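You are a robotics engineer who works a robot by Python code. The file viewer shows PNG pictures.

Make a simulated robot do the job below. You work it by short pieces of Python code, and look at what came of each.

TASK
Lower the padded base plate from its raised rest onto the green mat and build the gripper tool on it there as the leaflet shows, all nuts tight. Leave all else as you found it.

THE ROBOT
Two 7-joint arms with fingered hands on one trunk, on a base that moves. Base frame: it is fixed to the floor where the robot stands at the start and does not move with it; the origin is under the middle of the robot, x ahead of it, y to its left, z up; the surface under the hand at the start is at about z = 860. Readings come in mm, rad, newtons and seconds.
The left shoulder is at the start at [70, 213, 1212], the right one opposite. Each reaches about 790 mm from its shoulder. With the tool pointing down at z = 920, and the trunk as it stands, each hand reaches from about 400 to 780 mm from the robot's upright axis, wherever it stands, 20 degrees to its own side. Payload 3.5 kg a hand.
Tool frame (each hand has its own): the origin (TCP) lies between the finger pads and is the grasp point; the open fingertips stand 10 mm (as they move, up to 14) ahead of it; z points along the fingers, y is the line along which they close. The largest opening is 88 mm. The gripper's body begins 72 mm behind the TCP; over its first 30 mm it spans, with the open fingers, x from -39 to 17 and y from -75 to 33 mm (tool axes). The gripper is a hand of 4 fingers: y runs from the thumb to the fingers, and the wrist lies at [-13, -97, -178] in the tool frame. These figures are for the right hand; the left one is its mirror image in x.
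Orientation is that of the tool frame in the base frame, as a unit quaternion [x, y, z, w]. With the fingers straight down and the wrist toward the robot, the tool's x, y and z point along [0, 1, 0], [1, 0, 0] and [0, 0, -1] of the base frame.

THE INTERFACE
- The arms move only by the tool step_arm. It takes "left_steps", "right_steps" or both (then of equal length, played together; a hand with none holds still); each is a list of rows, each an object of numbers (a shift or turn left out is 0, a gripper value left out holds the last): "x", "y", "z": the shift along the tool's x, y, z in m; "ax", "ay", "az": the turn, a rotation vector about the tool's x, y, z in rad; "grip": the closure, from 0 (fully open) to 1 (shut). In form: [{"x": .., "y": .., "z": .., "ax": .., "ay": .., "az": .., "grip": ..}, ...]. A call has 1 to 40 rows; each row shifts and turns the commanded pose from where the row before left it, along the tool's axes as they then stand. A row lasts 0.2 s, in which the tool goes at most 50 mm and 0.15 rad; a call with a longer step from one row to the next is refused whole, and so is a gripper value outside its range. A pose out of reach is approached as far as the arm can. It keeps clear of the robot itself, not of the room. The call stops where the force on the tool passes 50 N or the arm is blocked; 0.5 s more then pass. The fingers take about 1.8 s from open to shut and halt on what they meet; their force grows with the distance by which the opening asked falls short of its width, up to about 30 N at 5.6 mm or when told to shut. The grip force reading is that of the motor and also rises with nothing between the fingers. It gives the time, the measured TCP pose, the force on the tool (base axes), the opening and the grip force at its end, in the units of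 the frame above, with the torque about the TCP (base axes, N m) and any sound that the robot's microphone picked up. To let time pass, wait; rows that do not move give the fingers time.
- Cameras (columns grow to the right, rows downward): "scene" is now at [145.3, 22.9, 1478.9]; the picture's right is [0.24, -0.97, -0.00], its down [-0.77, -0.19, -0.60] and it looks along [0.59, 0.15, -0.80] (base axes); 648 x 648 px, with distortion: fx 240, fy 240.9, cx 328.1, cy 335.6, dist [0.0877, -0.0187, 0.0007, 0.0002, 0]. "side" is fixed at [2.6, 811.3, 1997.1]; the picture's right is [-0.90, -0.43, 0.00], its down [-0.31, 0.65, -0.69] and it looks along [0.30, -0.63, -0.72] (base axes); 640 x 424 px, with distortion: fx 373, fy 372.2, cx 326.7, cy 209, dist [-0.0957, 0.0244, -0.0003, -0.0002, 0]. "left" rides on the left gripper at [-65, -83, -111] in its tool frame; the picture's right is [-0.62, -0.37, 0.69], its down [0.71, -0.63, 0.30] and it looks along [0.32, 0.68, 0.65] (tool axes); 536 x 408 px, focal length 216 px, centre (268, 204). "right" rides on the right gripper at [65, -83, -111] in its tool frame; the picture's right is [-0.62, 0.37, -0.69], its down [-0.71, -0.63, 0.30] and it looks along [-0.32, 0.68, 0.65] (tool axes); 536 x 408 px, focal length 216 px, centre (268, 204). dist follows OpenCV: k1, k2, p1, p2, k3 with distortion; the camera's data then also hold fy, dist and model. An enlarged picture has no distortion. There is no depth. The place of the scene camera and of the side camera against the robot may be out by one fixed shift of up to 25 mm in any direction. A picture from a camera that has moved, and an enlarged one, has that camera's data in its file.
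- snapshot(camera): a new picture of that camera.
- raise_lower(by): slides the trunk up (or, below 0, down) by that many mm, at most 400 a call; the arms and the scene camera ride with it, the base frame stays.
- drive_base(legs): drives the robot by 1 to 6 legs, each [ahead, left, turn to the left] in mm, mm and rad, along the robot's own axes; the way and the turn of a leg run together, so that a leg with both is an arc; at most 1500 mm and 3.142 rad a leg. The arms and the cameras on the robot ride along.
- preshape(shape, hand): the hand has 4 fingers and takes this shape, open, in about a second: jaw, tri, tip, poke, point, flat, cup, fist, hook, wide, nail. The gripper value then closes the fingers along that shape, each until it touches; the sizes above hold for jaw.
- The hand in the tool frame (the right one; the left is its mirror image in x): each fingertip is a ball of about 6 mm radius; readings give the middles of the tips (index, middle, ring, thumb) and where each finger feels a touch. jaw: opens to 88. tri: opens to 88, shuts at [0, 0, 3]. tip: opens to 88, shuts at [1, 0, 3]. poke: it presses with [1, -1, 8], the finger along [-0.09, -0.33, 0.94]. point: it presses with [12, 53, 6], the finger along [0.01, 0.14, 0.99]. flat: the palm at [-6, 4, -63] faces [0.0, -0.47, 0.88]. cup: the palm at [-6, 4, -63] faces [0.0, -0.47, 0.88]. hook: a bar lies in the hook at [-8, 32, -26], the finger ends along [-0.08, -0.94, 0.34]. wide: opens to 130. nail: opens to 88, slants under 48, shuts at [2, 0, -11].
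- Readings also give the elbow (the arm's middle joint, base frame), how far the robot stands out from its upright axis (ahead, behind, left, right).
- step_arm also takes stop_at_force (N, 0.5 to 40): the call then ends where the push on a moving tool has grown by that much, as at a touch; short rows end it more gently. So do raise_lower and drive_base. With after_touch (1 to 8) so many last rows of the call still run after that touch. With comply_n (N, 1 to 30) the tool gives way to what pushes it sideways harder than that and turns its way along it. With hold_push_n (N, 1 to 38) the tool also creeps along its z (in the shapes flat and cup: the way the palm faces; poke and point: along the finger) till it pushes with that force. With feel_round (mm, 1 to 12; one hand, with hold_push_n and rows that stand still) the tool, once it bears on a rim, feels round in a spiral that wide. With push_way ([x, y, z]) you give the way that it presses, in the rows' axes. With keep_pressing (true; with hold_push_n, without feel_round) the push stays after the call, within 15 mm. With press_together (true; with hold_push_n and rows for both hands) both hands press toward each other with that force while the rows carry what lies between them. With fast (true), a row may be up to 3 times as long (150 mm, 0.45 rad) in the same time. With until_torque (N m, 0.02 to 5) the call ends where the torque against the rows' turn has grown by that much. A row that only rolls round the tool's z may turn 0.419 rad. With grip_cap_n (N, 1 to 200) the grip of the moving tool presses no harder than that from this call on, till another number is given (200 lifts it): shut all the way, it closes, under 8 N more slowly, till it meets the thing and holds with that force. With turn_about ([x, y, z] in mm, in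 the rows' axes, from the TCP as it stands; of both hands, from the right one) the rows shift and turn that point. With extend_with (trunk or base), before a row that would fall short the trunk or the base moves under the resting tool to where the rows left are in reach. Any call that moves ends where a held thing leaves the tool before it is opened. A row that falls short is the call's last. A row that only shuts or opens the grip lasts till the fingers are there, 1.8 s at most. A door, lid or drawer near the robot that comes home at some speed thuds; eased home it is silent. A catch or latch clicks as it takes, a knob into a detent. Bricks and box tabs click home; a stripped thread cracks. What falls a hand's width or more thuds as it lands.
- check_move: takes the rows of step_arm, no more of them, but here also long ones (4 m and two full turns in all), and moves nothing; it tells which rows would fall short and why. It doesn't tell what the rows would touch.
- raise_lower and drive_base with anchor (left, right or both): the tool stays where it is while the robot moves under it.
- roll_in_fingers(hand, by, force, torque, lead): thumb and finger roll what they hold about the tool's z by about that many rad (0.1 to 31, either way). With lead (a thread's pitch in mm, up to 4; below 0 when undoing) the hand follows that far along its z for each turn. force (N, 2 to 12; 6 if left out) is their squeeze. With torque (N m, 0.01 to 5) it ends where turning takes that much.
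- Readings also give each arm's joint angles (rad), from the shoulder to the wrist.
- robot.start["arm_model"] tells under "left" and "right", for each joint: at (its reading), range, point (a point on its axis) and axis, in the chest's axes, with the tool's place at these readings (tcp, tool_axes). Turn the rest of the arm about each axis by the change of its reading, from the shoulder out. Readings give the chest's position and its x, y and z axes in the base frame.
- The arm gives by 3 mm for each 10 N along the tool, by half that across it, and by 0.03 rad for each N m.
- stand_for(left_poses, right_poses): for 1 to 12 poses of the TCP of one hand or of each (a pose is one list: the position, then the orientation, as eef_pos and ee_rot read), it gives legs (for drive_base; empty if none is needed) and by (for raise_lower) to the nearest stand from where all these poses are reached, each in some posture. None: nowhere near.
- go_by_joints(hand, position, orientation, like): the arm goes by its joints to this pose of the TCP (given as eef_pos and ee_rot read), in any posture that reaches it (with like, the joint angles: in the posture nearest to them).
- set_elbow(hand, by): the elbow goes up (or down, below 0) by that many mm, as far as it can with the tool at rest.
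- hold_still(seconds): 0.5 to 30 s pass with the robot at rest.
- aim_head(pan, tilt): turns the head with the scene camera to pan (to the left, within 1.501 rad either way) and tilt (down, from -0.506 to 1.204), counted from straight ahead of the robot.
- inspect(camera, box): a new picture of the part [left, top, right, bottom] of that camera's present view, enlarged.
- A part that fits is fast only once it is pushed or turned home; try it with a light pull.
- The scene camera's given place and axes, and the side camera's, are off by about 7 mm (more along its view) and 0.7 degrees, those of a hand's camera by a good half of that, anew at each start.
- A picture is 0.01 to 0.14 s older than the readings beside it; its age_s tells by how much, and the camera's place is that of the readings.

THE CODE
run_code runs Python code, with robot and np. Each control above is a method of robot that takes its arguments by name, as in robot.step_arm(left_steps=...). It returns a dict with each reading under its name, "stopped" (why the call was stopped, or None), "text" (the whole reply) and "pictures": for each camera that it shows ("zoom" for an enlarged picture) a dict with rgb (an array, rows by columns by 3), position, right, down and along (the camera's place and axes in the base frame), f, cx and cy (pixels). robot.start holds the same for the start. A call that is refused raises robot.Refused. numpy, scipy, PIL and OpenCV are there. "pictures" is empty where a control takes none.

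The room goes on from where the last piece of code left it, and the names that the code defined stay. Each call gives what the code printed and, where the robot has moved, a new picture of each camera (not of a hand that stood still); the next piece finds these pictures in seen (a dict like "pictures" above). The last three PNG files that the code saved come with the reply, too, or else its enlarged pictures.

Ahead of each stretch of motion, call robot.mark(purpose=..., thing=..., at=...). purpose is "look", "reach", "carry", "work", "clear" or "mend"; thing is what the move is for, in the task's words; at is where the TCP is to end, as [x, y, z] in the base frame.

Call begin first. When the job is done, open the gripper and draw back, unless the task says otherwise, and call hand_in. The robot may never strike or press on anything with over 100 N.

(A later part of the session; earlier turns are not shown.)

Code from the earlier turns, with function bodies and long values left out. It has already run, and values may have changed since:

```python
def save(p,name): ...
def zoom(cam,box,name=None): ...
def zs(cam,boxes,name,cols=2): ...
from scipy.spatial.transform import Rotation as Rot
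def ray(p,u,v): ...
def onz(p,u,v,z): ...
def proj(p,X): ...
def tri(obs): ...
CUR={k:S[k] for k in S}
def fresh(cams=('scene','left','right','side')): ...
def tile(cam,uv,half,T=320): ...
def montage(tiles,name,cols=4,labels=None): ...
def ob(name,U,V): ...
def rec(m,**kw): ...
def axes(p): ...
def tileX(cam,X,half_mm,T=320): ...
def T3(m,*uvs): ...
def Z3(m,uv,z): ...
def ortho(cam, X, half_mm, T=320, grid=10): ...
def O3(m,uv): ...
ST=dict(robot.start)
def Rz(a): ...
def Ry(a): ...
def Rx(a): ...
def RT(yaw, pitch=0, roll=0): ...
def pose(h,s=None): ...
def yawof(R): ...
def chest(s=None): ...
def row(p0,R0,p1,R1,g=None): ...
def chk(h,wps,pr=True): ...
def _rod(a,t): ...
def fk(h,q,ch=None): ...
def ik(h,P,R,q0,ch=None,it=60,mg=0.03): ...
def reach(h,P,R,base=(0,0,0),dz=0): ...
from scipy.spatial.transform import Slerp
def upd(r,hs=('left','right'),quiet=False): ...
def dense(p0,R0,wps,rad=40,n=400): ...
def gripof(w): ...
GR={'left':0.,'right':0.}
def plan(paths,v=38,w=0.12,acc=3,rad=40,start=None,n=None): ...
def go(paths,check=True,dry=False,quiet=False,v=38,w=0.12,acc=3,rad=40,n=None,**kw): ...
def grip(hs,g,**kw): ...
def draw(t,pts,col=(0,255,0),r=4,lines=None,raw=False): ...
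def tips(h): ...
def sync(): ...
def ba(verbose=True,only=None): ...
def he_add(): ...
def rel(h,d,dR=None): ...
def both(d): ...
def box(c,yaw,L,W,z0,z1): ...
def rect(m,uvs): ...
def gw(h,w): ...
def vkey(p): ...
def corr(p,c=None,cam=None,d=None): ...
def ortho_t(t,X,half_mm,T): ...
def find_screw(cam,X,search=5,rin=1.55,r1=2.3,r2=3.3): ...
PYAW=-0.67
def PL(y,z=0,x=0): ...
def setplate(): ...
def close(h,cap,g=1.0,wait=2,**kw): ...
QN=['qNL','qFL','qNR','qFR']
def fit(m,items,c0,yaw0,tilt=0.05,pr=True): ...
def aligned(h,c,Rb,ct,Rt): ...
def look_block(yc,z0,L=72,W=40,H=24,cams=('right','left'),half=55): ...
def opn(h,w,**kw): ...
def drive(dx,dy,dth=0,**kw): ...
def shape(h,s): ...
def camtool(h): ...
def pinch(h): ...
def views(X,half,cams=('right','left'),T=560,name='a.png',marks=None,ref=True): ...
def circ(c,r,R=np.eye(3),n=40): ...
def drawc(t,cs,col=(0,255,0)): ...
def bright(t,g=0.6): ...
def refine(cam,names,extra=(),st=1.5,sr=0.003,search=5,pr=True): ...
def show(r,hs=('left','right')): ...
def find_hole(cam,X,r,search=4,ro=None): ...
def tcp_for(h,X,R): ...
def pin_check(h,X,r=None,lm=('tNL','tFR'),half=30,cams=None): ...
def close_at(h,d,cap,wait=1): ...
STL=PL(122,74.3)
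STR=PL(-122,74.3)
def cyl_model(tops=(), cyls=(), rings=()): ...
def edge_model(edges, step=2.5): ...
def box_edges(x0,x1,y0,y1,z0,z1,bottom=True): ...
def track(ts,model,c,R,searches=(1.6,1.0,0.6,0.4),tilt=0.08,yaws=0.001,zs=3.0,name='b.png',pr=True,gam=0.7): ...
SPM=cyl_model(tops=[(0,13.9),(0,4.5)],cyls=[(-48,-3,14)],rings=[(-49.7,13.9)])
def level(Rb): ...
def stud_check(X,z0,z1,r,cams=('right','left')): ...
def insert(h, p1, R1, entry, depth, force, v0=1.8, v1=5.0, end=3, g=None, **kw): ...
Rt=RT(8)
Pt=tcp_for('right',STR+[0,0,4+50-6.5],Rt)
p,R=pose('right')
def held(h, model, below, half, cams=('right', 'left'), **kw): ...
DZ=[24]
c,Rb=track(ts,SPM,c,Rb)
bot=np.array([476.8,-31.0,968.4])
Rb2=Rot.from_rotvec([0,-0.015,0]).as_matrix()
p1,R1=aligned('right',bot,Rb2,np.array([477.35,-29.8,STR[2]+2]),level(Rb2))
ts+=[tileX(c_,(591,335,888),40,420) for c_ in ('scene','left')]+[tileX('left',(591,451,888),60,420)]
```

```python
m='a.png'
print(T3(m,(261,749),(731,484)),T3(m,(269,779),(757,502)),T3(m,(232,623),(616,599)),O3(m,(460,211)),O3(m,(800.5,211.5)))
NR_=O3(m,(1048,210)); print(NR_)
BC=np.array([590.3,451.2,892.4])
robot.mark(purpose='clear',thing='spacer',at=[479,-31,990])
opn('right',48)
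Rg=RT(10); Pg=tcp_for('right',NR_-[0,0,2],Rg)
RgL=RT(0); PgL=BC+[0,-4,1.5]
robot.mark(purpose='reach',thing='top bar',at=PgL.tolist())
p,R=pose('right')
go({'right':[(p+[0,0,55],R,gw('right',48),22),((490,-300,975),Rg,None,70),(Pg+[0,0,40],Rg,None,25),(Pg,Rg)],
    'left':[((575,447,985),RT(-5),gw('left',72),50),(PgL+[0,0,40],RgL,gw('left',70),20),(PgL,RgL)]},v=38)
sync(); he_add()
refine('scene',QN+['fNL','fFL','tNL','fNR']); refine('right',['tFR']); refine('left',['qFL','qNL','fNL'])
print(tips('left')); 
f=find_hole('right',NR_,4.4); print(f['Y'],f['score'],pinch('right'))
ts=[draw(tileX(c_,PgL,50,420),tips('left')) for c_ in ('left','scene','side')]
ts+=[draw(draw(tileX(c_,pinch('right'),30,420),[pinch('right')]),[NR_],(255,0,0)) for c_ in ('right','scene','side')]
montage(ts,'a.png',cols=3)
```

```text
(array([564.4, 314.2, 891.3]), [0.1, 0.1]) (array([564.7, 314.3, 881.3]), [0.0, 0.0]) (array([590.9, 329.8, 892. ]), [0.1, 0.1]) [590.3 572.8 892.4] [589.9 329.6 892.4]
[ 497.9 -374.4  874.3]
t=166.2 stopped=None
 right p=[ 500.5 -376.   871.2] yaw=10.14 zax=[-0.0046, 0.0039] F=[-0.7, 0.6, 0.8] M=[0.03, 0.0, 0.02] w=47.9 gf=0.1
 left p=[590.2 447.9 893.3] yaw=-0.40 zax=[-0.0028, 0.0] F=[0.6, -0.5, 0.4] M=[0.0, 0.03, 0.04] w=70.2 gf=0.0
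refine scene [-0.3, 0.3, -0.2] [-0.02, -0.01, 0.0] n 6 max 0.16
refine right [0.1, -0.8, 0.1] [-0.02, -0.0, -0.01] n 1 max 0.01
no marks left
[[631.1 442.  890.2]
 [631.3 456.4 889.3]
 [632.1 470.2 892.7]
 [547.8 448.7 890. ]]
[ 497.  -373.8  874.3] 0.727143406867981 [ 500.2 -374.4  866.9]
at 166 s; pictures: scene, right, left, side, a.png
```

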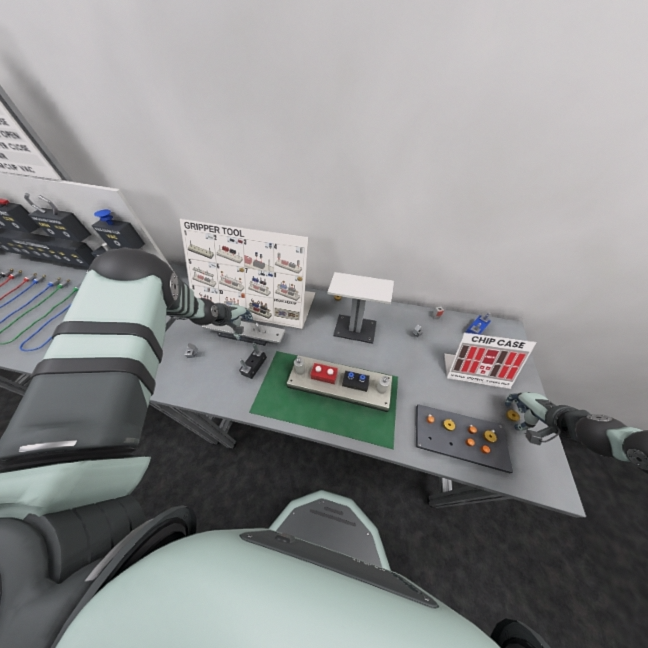

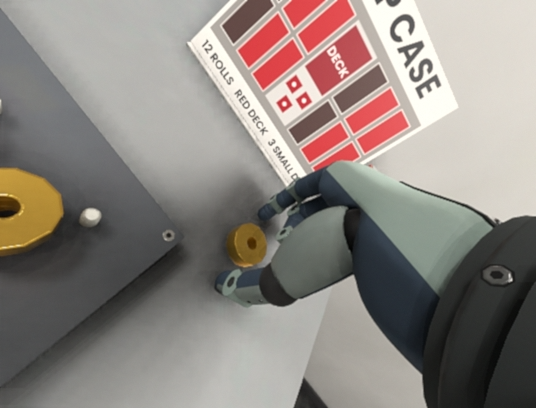

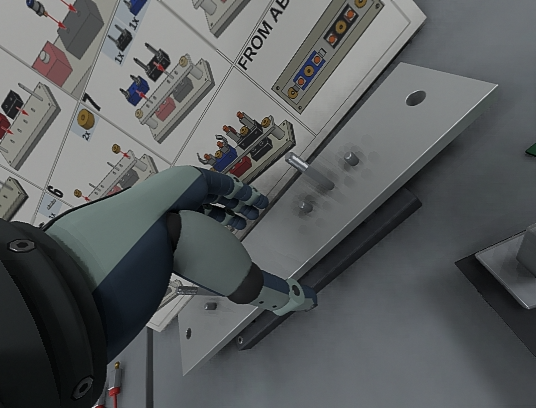

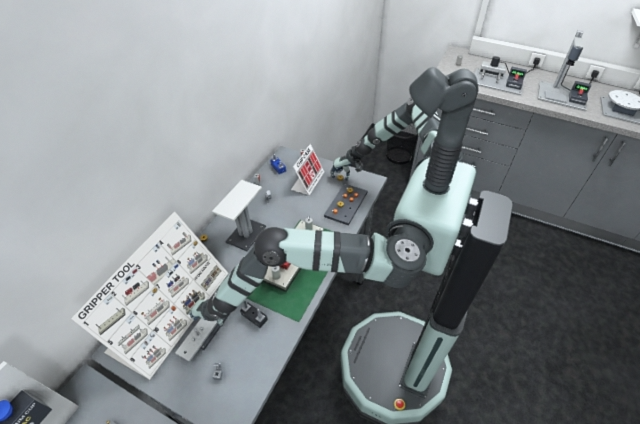

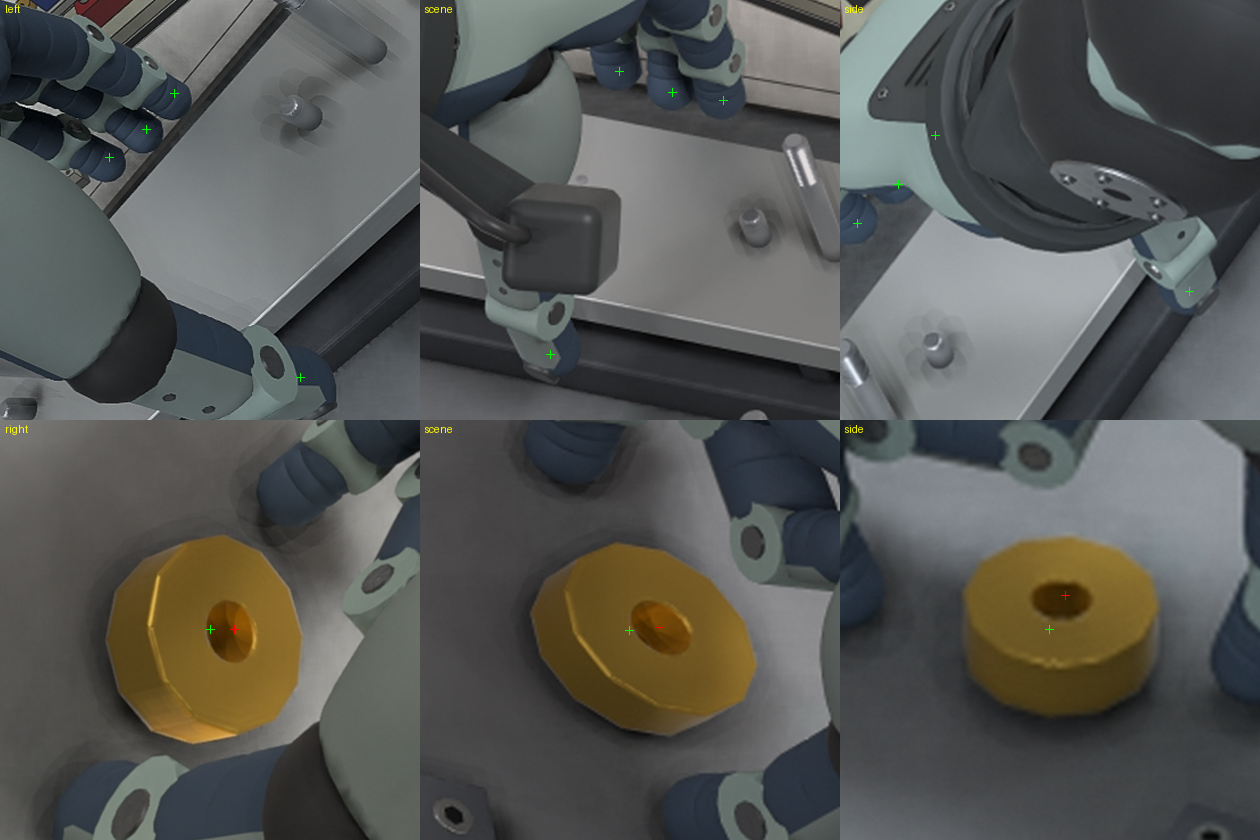

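```python
def mpose(h,s=None):
    s=s or ST
    return np.array(s[h+'_eef_pos'],float),Rot.from_quat(s[h+'_ee_rot']).as_matrix()
CMD={h:mpose(h) for h in ('left','right')}
def pose(h,s=None):
    return mpose(h,s) if s is not None else (CMD[h][0].copy(),CMD[h][1].copy())
def blend(h,kp,kr):
    p,R=CMD[h]; pm,Rm=mpose(h)
    CMD[h]=(p+kp*(pm-p),Rot.from_rotvec(kr*Rot.from_matrix(Rm@R.T).as_rotvec()).as_matrix()@R)
def step(**kw):
    r=robot.step_arm(**kw)
    for k,v in r.items():
        if k!='pictures': ST[k]=v
    for h in ('left','right'):
        rows=kw.get(h+'_steps')
        if not rows: continue
        p,R=CMD[h]
        for w in rows:
            p=p+R@np.array([w.get(k,0) for k in 'xyz'])*1000; R=R@Rot.from_rotvec([w.get(k,0) for k in ('ax','ay','az')]).as_matrix()
            if 'grip' in w: GR[h]=w['grip']
        CMD[h]=(p,R); F=np.linalg.norm(r[h+'_ft_force'])
        if r['stopped'] or 'hold_push_n' in kw or 'comply_n' in kw: blend(h,1,0.3 if np.linalg.norm(Rot.from_matrix(mpose(h)[1]@R.T).as_rotvec())<0.015 else 1)
        elif F<2.5 and any(abs(w.get(k,0))>0 for w in rows for k in 'xyz'): blend(h,0.5,0.3)
    return r
def go(paths,check=True,dry=False,quiet=False,v=38,w=0.12,acc=3,rad=40,n=None,**kw):
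    rows,poses=plan(paths,v,w,acc,rad,n=n)
    a={h+'_steps':r for h,r in rows.items()}
    N=len(next(iter(rows.values())))
    assert N<=40,N
    if check or dry:
        c=robot.check_move(**a)
        if dry: print(N,c['text']); return poses
        if 'every row is in reach' not in c['text'] or 'short' in c['text']:
            print(c['text']); raise RuntimeError('not in reach')
    return upd(step(**a,**kw),tuple(paths),quiet)
def opn(h,w,**kw): return upd(step(**{h+'_steps':[{'grip':gw(h,w)}]},**kw),(h,),quiet=True)
def close_at(h,d,cap,wait=1):
    p,R=pose(h); rw=row(p,R,p+np.array(d,float),R)
    return upd(step(**{h+'_steps':[rw,{'grip':1.0}]+[{'x':0}]*wait},grip_cap_n=cap),(h,))
def drive(dx,dy,dth=0,**kw):
    x,y,th=ST['robot x, y, heading']; d=Rz(-np.degrees(th))@np.array([dx,dy,0.])
    r=robot.drive_base(legs=[[float(d[0]),float(d[1]),float(dth)]],**kw); upd(r); print('base',ST['robot x, y, heading'],'trunk',ST['trunk travel left (down, up)'])
    for h in CMD:
        if kw.get('anchor') not in (h,'both'): CMD[h]=(CMD[h][0],Rz(np.degrees(ST['robot x, y, heading'][2]-th))@CMD[h][1])
        blend(h,1,0.4)
def insert(h,p1,R1,entry,depth,force,v0=1.8,v1=5.0,end=3,g=None,**kw):
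    p,R=pose(h); rows=[]; n=max(2,int(np.ceil(max(np.linalg.norm(p1-p)/2.0,Rot.from_matrix(R.T@R1).magnitude()/0.025))))
    sl=Slerp([0,1],Rot.from_matrix([R,R1])); pp,RR=p,R
    for k in range(1,n+1):
        q,Q_=p+(p1-p)*k/n,sl(k/n).as_matrix(); rows.append(row(pp,RR,q,Q_)); pp,RR=q,Q_
    d=0
    while d<depth-1e-6:
        s=v0 if (d<entry or d>depth-end-2.5) else min(v1,max(v0,depth-end-2-d))
        s=min(s,depth-d); d+=s; q=p1-[0,0,d]; rows.append(row(pp,RR,q,RR)); pp=q
    r=step(**{h+'_steps':rows},stop_at_force=force,**kw); upd(r,(h,)); print('went down',round(p1[2]-mpose(h)[0][2],1),'of',round(depth,1)); return r
robot.mark(purpose='reach',thing='top bar',at=[592.5,447.9,890.3])
close_at('left',(2.3,0,-3.0),26,2)
robot.mark(purpose='reach',thing='big brass nut',at=[498,-376,873])
close_at('right',(-2.4,0.1,2.0),10,1)
```

```text
t=168.1 stopped=None
 left p=[592.2 448.4 890.2] yaw=-0.49 zax=[-0.0028, 0.0] F=[0.4, 0.2, -0.1] M=[-0.06, 0.0, -0.08] w=44.4 gf=25.9
  [left_mean force] [0.44, -0.03, -0.32]
  [left_touch] [[-4.6, 25.4, 3.4], [9.5, 25.2, 2.5], [23.3, 25.8, 0.1], [0.4, -29.3, 2.9]]
t=170.3 stopped=None
 right p=[ 497.8 -375.4  872.8] yaw=10.14 zax=[-0.0046, 0.0039] F=[-0.1, 0.7, 0.0] M=[-0.01, -0.01, -0.04] w=22.4 gf=10.6
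  [right_mean force] [-0.01, -0.08, 0.27]
  [right_touch] [[1.3, 13.6, 3.7], None, None, [0.8, -13.8, 1.7]]
at 170 s; pictures: scene, right, left, side
```

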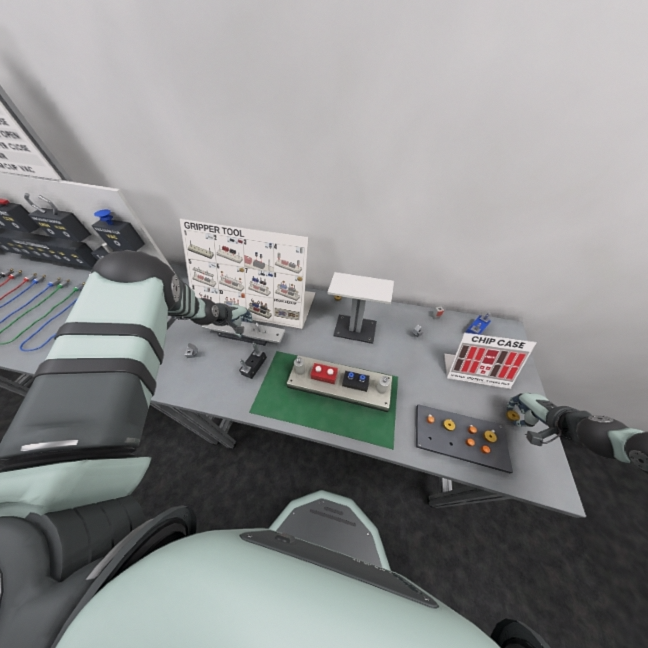

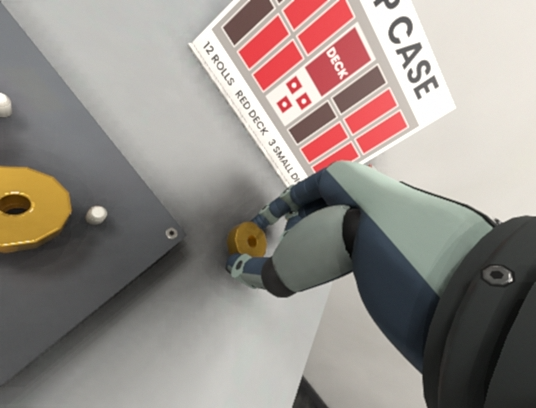

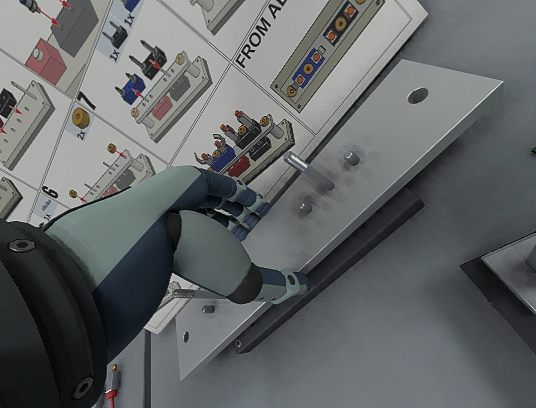

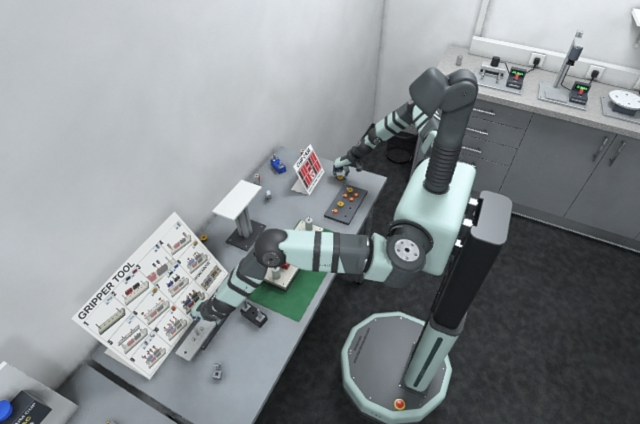

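```python
robot.mark(purpose='carry',thing='top bar',at=[481,89,949])
go({'left':[rel('left',(-2,0,25))],'right':[rel('right',(0,0,25))]},v=9,acc=2,check=False)
sync(); refine('scene',QN+['fNL','fFL','tNL','fNR'])
BEAM=edge_model(box_edges(-27,27,-137.8,137.8,-10,0),step=5)
ts=[tileX('scene',BC+[0,0,25],150,640),tileX('left',BC+[0,-70,25],75,640)]
c,Rb=track(ts,BEAM,BC+[-2,0,24],np.eye(3),searches=(4,2.5,1.6,1.0,0.6),yaws=0.05)
```

```text
t=171.8 stopped=None
 left p=[591.5 446.3 915.3] yaw=-0.40 zax=[-0.0028, 0.0] F=[-1.2, 0.1, -5.0] M=[-0.03, 0.02, 0.0] w=41.0 gf=25.4
 right p=[ 499.8 -374.4  898.9] yaw=10.14 zax=[-0.0046, 0.0039] F=[-1.0, -0.1, -0.1] M=[-0.02, 0.02, 0.01] w=21.1 gf=9.6
  [left_touch] [[-5.8, 25.4, 2.8], [8.7, 24.9, 3.3], [23.0, 23.9, 0.0], [-0.9, -28.4, 3.0]]
  [right_touch] [[1.1, 13.2, 3.1], None, None, [2.3, -14.6, 2.5]]
refine scene [-0.3, 0.2, -0.4] [-0.0, -0.02, -0.0] n 6 max 0.18
track c [587.6, 451.4, 916.4] axis [0.0002, -0.0119] yaw -0.18 inl 98 / 174 med 0.26
at 172 s; pictures: scene, right, left, side, b.png
```

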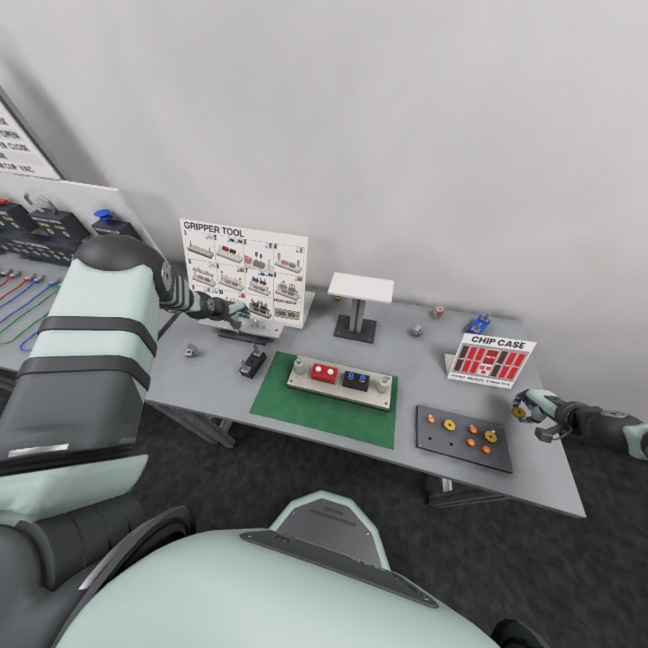

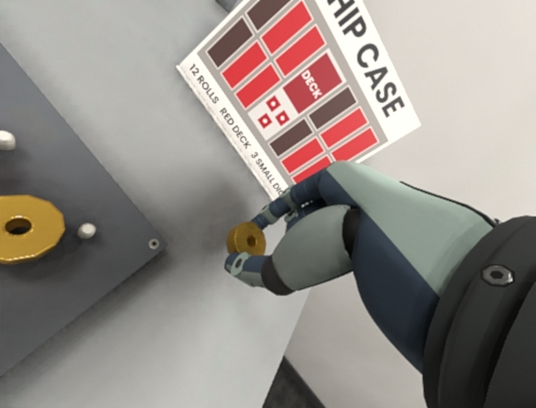

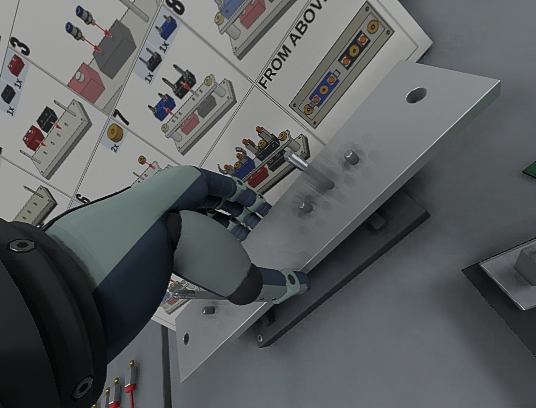

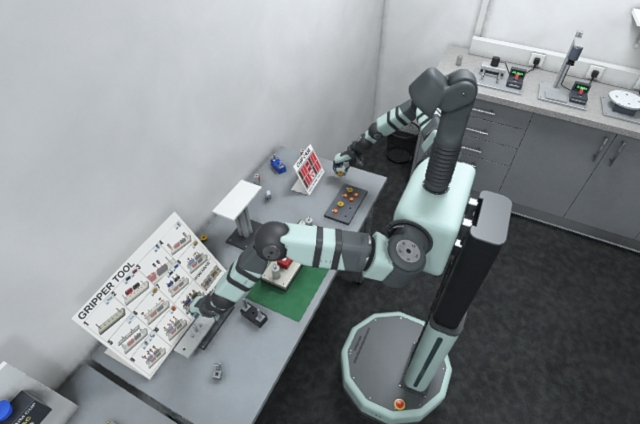

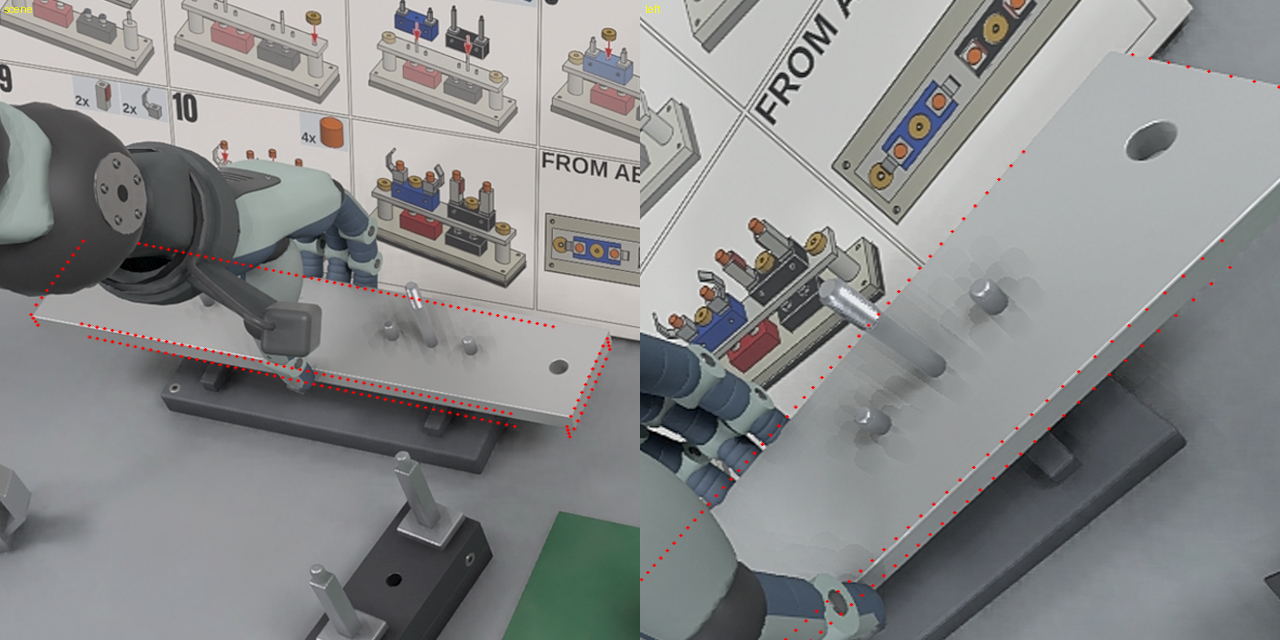

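```python
Rt=RT(PYAW); Pt=PL(0,74.3+4+8.5)+[3.0,-4.2,0]
p,R=pose('left'); pr,Rr=pose('right')
go({'left':[(p+[-12,-5,78],R,None,40),(Pt+[8,40,18],Rt,None,40),(Pt,Rt)],
    'right':[(pr+[-5,10,60],Rr,None,40),((470,-185,1000),RT(45))]},v=30,acc=4)
sync(); he_add()
for c_ in ('scene','left','right'): refine(c_,QN+['fNL','fNR','fFR','fFL','tNL'])
ts=[draw(tileX(c_,PL(y,84),22,420),[PL(y,74.3),PL(y,88.3)],(255,0,0)) for y,cs in ((122,('left','scene','side')),(-122,('left','scene','right'))) for c_ in cs]
montage(ts,'a.png',cols=3)
```

```text
t=176.0 stopped=None
 left p=[483.5  85.2 976.4] yaw=-0.40 zax=[-0.0028, 0.0] F=[0.1, 0.5, -4.2] M=[-0.05, -0.01, 0.03] w=40.4 gf=25.9
 right p=[ 468.2 -186.1  999.5] yaw=45.08 zax=[-0.0023, -0.0055] F=[0.7, -0.8, -0.3] M=[-0.03, -0.02, 0.0] w=21.1 gf=9.8
  [left_touch] [[-4.9, 24.7, 2.1], [7.7, 25.1, 2.9], [23.6, 23.8, 0.1], [0.0, -29.4, 3.3]]
  [right_touch] [[0.4, 13.1, 3.0], None, None, [2.3, -13.1, 2.9]]
refine scene [-0.2, 0.8, -0.2] [-0.05, -0.01, -0.02] n 5 max 0.22
refine left [0.0, 0.2, 0.4] [-0.12, 0.03, -0.13] n 5 max 0.19
refine right [-1.1, -2.3, -0.4] [-0.18, -0.03, 0.0] n 6 max 0.27
at 176 s; pictures: scene, right, left, side, a.png
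```

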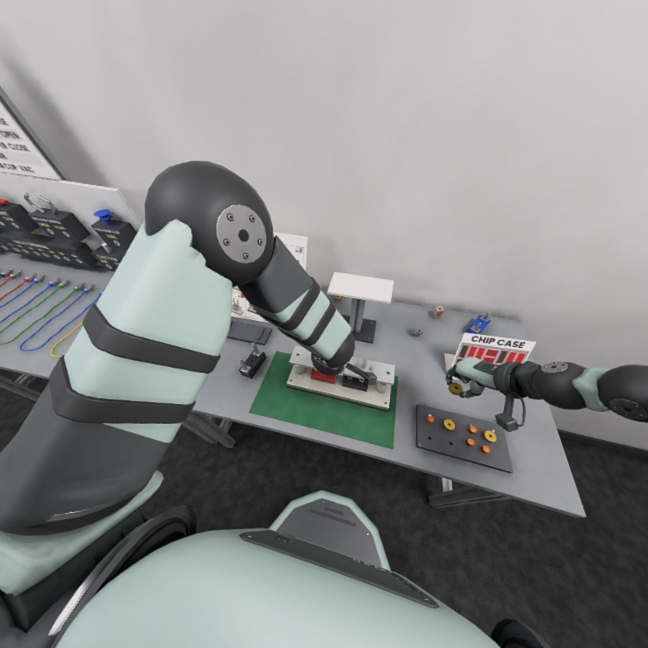

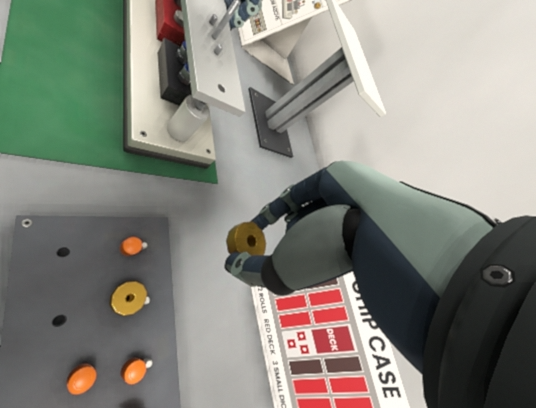

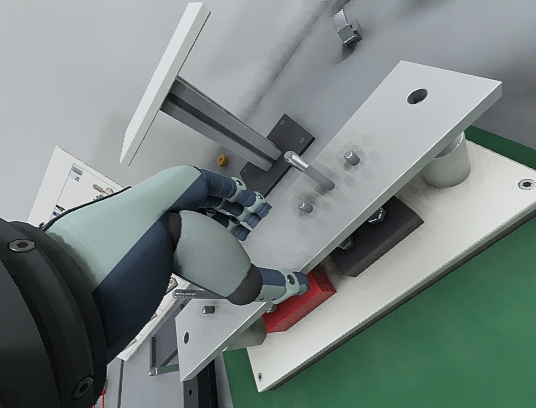

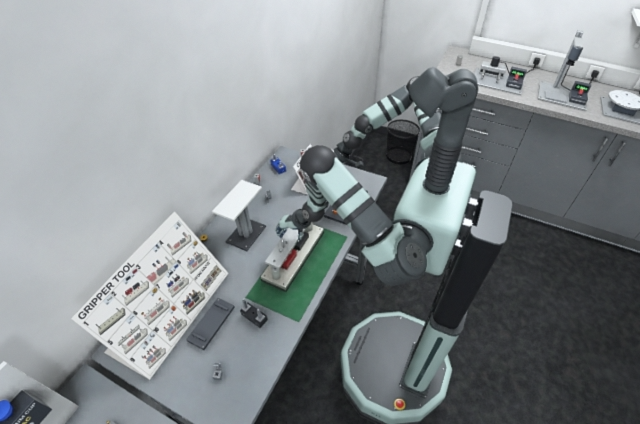

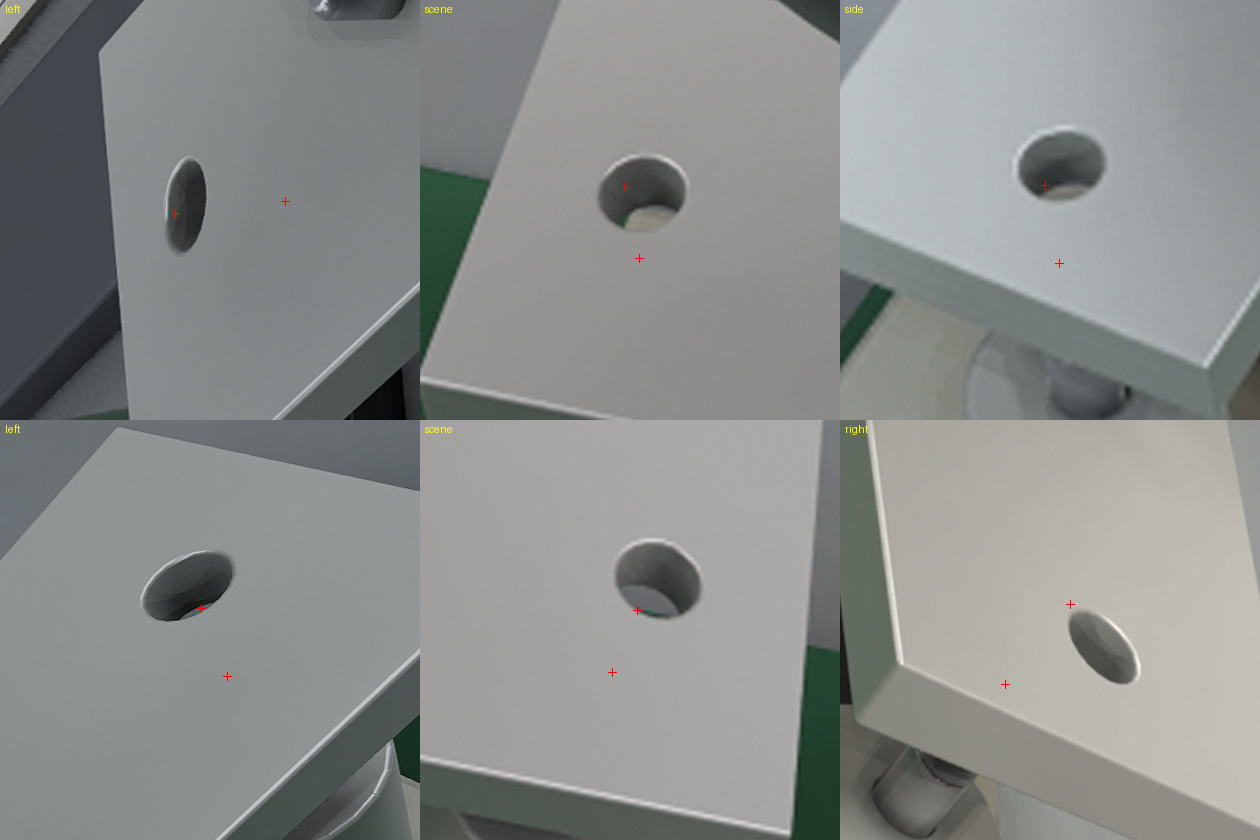

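```python
m='a.png'
hl=T3(m,(185,205),(643,193),(1059.5,163.5)); hr=T3(m,(188,586),(658.5,579),(1104,647)); print(hl,hr,STL,STR)
c,Rb=fit(m,[((0,122,0),uv) for uv in [(185,205),(643,193),(1059.5,163.5)]]+[((0,-122,0),uv) for uv in [(188,586),(658.5,579),(1104,647)]]+
 [((27,138,0),(99,53)),((-27,138,0),(421,379)),((-27,138,0),(1203,367)),((27,-138,0),(117,427)),((-27,-138,0),(790,835)),((-27,-138,0),(900,663))],PL(0,88.3),PYAW)
print(T3(m,(790,835),(900,663)),Z3(m,(860,720),968), [onz(corr(ob(m,860,720)[0]),*ob(m,860,720)[1:],z) for z in (969,970,971)])
```

```text
(array([479.9, 211.8, 978.8]), [0.3, 0.4, 0.4]) (array([482.2, -31.9, 977. ]), [0.3, 0.3, 0.0]) [480.2 214.3 964.3] [477.4 -29.7 964.3]
fit c [481.1, 89.97, 977.83] d [2.3, -2.33, -0.47] tilt [0.39, 0.67] yaw 0.55 res [0.3 0.3 0.5 0.3 0.4 0.2 0.3 0.4 0.3 0.1 0.7 0.1]
(array([455.8, -47.7, 976.6]), [0.0, 0.0]) [455.7 -48.2 968. ] [array([455.1, -49.3, 969. ]), array([454.5, -50.4, 970. ]), array([453.9, -51.4, 971. ])]
at 176 s; pictures: none, as the robot has not moved
```

```python
c=(hl[0]+hr[0])/2
p1,R1=aligned('left',c,Rb,PL(0,74.3+10+2),Rz(PYAW))
r=insert('left',p1,R1,8,24.3+2+3,12,v0=1.5,v1=3.5)
sync()
for c_ in ('scene','right'): refine(c_,QN+['fNL','fNR','fFR','fFL','tNL'])
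ts=[draw(tileX(c_,PL(y,55),32,420),[PL(y,74.3),PL(y,60)],(255,0,0)) for y,cs in ((122,('scene','side')),(-122,('right',))) for c_ in cs]
montage(ts,'a.png',cols=3)
```

```text
t=179.5 stopped=None
 left p=[479.7  88.2 948.7] yaw=-1.62 zax=[0.0141, -0.0002] F=[-0.4, 0.8, 2.6] M=[0.02, 0.1, -0.05] w=40.4 gf=25.9
  [left_touch] [[-4.9, 25.1, 3.5], [7.9, 24.7, 3.5], [23.0, 24.5, -0.1], [-0.2, -29.8, 3.2]]
went down 26.5 of 29.3
refine scene [-0.3, 0.4, -0.1] [-0.02, -0.01, 0.0] n 6 max 0.22
refine right [-1.4, -0.4, 0.2] [-0.0, 0.04, -0.03] n 6 max 0.26
at 180 s; pictures: scene, left, side, a.png
```

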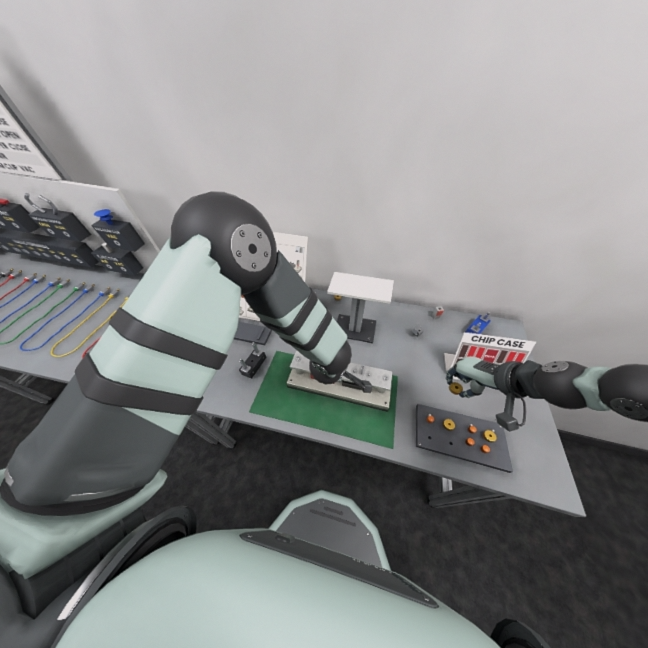

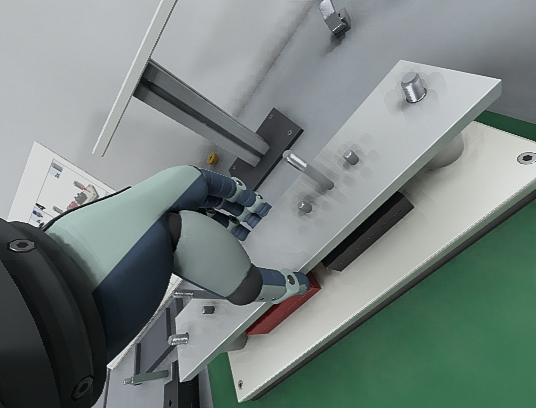

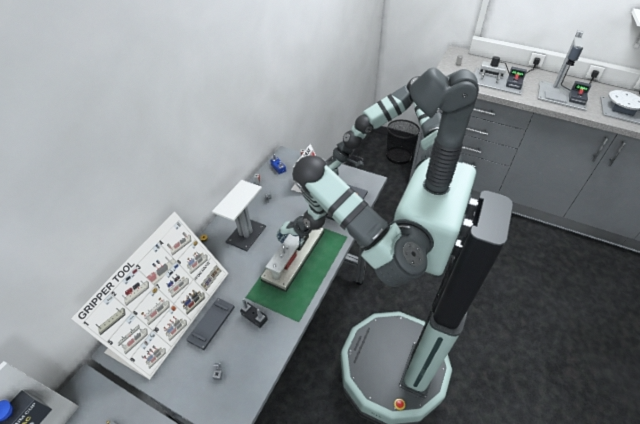

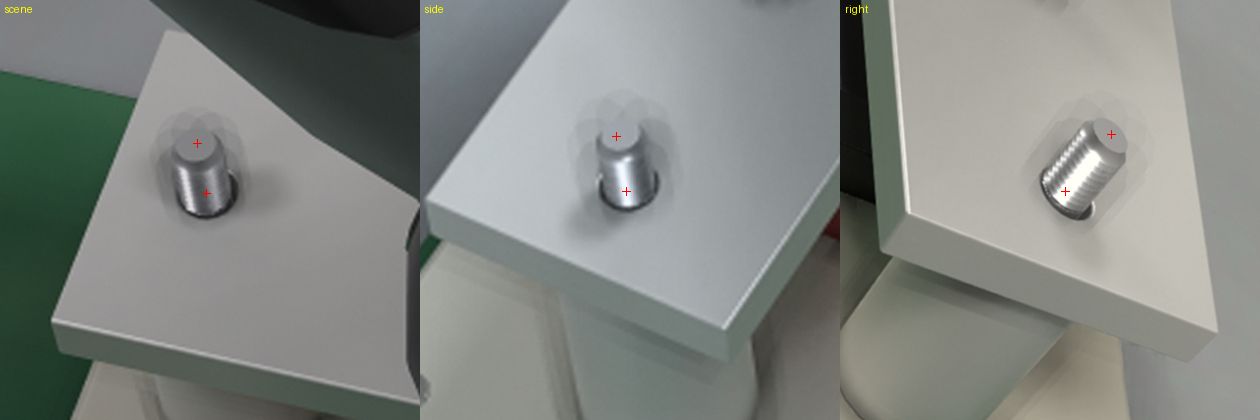

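```python
def nut_model(rc,H,rh):
    E=[]; a=np.radians(np.arange(13)*30.)
    for i in range(12):
        A=np.array([rc*np.cos(a[i]),rc*np.sin(a[i]),0]);B=np.array([rc*np.cos(a[i+1]),rc*np.sin(a[i+1]),0]); n=(A+B)/np.linalg.norm(A+B)
        E.append((A-[0,0,.3],B-[0,0,.3],[n,(0,0,1)])); E.append((A-[0,0,H-.3],B-[0,0,H-.3],[n]))
    em=edge_model(E); cm=cyl_model(tops=[(0,rh)])
    def f(c,R,q):
        P,T=em(c,R,q);P2,T2=cm(c,R,q); return np.vstack([P,P2]),np.vstack([T,T2])
    return f
NUT8=nut_model(14.0,13,4.5)
def track_nut(ts,model,X,R=None,**kw):
    best=None
    import io,contextlib
    for y in ((0,10,20) if R is None else (None,)):
        buf=io.StringIO()
        with contextlib.redirect_stdout(buf): c,Rn=track(ts,model,X,Rz(y) if R is None else R,searches=(2.5,1.6,1.0,0.6,0.4),yaws=0.15,**kw)
        s=buf.getvalue(); n=int(s.split('inl')[1].split('/')[0])
        if best is None or n>best[0]: best=(n,c,Rn)
    return track(ts,model,best[1],best[2],searches=(0.8,0.5,0.4),yaws=0.15,**kw)
X=pinch('right')+[0,0,5]
ts=[tileX(c_,X-[0,0,5],22,420) for c_ in ('right','scene','side')]
c,Rn=track_nut(ts[:2],NUT8,X)
print(pinch('right'),c-pinch('right'))
def in_cam(h,c,R):
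    q=corr(CUR[h]); A=axes(q); return A.T@(c-q['position']),A.T@R
def from_cam(h,cr):
    q=corr(CUR[h]); A=axes(q); return q['position']+A@cr[0],A@cr[1]
HELD={'right':in_cam('right',c,Rn)}
# hand outline check
def hand_spheres(h,p,R,q=None):
    s=1 if h=='right' else -1
    L=[((-13*s,-97,-178),44),((-13*s,-66,-137),44),((-12*s,-35,-100),32),((-11*s,0,-82),28),((65*s,-88,-118),28),((35*s,-82,-135),24)]
    return [(p+R@np.array(x,float),r) for x,r in L]
def draws(t,sp,col=(0,255,0)):
    q=corr(t)
    for X,r in sp:
        d=X-q['position']; d/=np.linalg.norm(d); u=np.cross(d,[0.3,0.2,1]);u/=np.linalg.norm(u); t=drawc(t,[circ(X,r,np.stack([u,np.cross(d,u),d],1))],col)
    return t
p,R=mpose('right')
montage([draws(tileX(c_,p+R@[0,-60,-110],130,600),hand_spheres('right',p,R)) for c_ in ('scene','side')],'c.png',cols=2)
```

```text
track c [467.37, -184.83, 1001.47] axis [0.02, 0.0103] yaw -11.33 inl 134 / 152 med 0.13
[ 467.  -185.3  997.2] [0.3 0.4 4.3]
at 180 s; pictures: b.png, c.png
```

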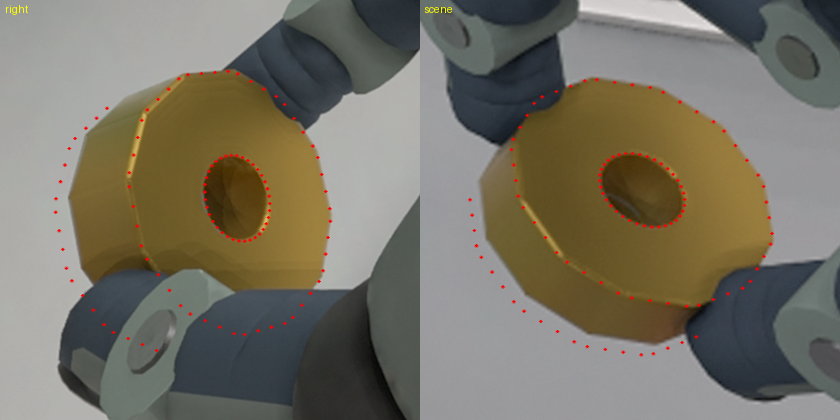

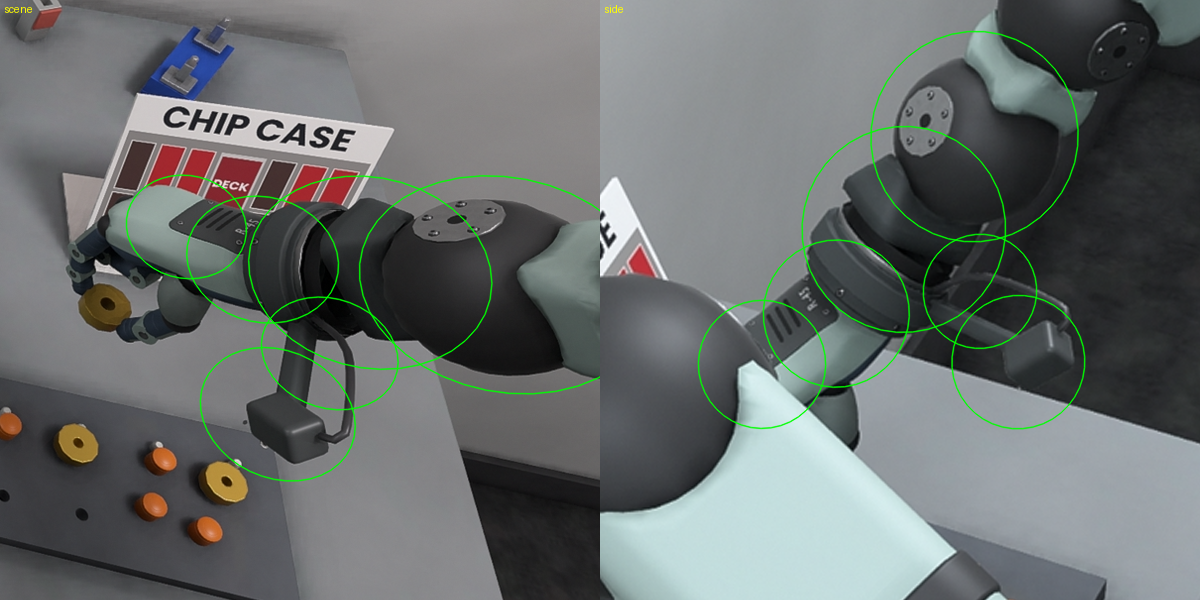

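```python
for H in (10.5,11):
    NUT8=nut_model(14.0,H,4.5); c,Rn=track(ts[:2],NUT8,c,Rn,searches=(1.2,0.8,0.5,0.4),yaws=0.15)
HELD={'right':in_cam('right',c,Rn)}
print(pose('right')[1][:,2])
t1=tile('scene',(600,440),50,500); t2=tileX('scene',(867,-472,860),70,500); t3=tileX('side',(867,-472,860),70,500)
montage([t1,t2,t3],'a.png',cols=3)
```

```text
track c [467.33, -184.88, 1001.59] axis [0.0192, -0.0069] yaw -10.84 inl 168 / 186 med 0.12
track c [467.44, -184.94, 1001.53] axis [0.0197, -0.0078] yaw -10.99 inl 159 / 187 med 0.15
[-0. -0. -1.]
at 180 s; pictures: b.png, a.png
```

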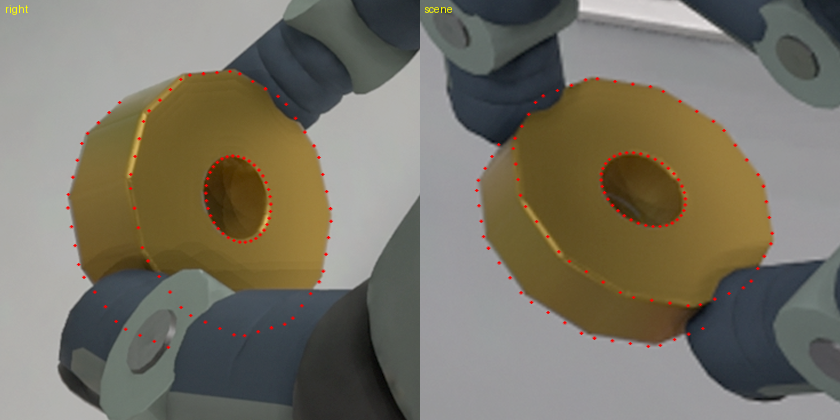

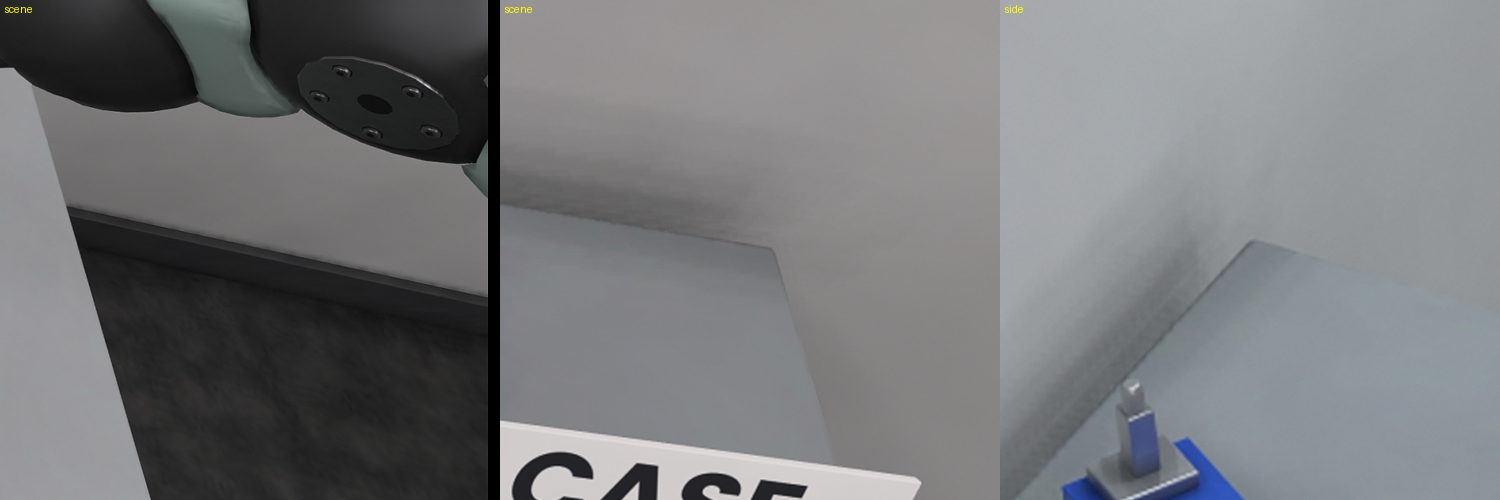

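```python
print('skirting foot',Z3('a.png',(85,247),0),Z3('a.png',(486,335),0),'top',[Z3('a.png',(200,233),z) for z in (60,80,100)],'table corner',T3('a.png',(774,248),(1254,239)))
NUT8=nut_model(14.0,10.3,4.5)
robot.mark(purpose='clear',thing='top bar',at=[500,340,1040])
opn('left',72)
pl,Rl=pose('left'); pr,Rr=pose('right')
Rt=RT(40)
off=pose('right')[1].T@(c-pr); print(off)
Pt=STR+[0,0,13.6+4]-Rt@off
robot.mark(purpose='carry',thing='big brass nut',at=(Pt-[0,0,6]).tolist())
go({'left':[(pl+[0,0,85],RT(0),None,35),((500,350,1040),RT(0))],
    'right':[(pr+[0,25,5],Rr,None,10),(Pt+[0,-20,22],Rt,None,20),(Pt,Rt)]},v=34)
def nut_over(h,model,stud,cams,half=22):
    sync(); he_add()
    for c_ in cams:
        if c_!='side': refine(c_,QN+['fNL','fNR','fFR','fFL','tNL'])
    c,Rn=from_cam(h,HELD[h]); print('from hand',c.round(2),Rn[:2,2].round(3).tolist())
    ts=[tileX(c_,c-[0,0,10],half,420) for c_ in cams]
    c2,R2=track(ts,model,c,Rn,searches=(1.6,1.0,0.6,0.4),yaws=0.1)
    montage([draw(t,[stud,stud-[0,0,14]],(255,0,0)) for t in ts],'a.png',cols=len(ts))
    return c2,R2
c,Rn=nut_over('right',NUT8,STR,('right','scene','side'))
```

```text
skirting foot [  877.3 -1155.6     0. ] [  877.5 -1584.5     0. ] top [array([  898.5, -1246.1,    60. ]), array([  888.4, -1228.5,    80. ]), array([  878.3, -1211. ,   100. ])] table corner (array([ 871. , -480.4,  857.7]), [0.8, 0.8])
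[ 1.6 -0.7 -1.8]
t=185.8 stopped=None
 left p=[ 500.3  348.2 1040.4] yaw=0.32 zax=[0.0057, 0.0] F=[-0.7, 0.6, -0.6] M=[0.0, 0.01, 0.0] w=72.5 gf=0.0
 right p=[479.  -31.1 979.5] yaw=40.46 zax=[0.0081, -0.0015] F=[-0.3, 0.7, -0.5] M=[0.0, 0.04, -0.03] w=22.3 gf=9.6
  [right_touch] [[0.3, 11.9, 2.5], None, None, [1.0, -13.8, 1.6]]
refine right [-1.2, -1.0, -0.1] [-0.19, 0.12, -0.07] n 4 max 0.12
refine scene [-0.4, 0.5, -0.3] [-0.03, -0.02, 0.0] n 7 max 0.21
from hand [477.3 -29.  981.1] [0.012, -0.01]
track c [477.34, -29.79, 981.19] axis [0.0159, -0.0106] yaw -16.96 inl 260 / 278 med 0.11
at 186 s; pictures: scene, right, left, side, b.png, a.png
```

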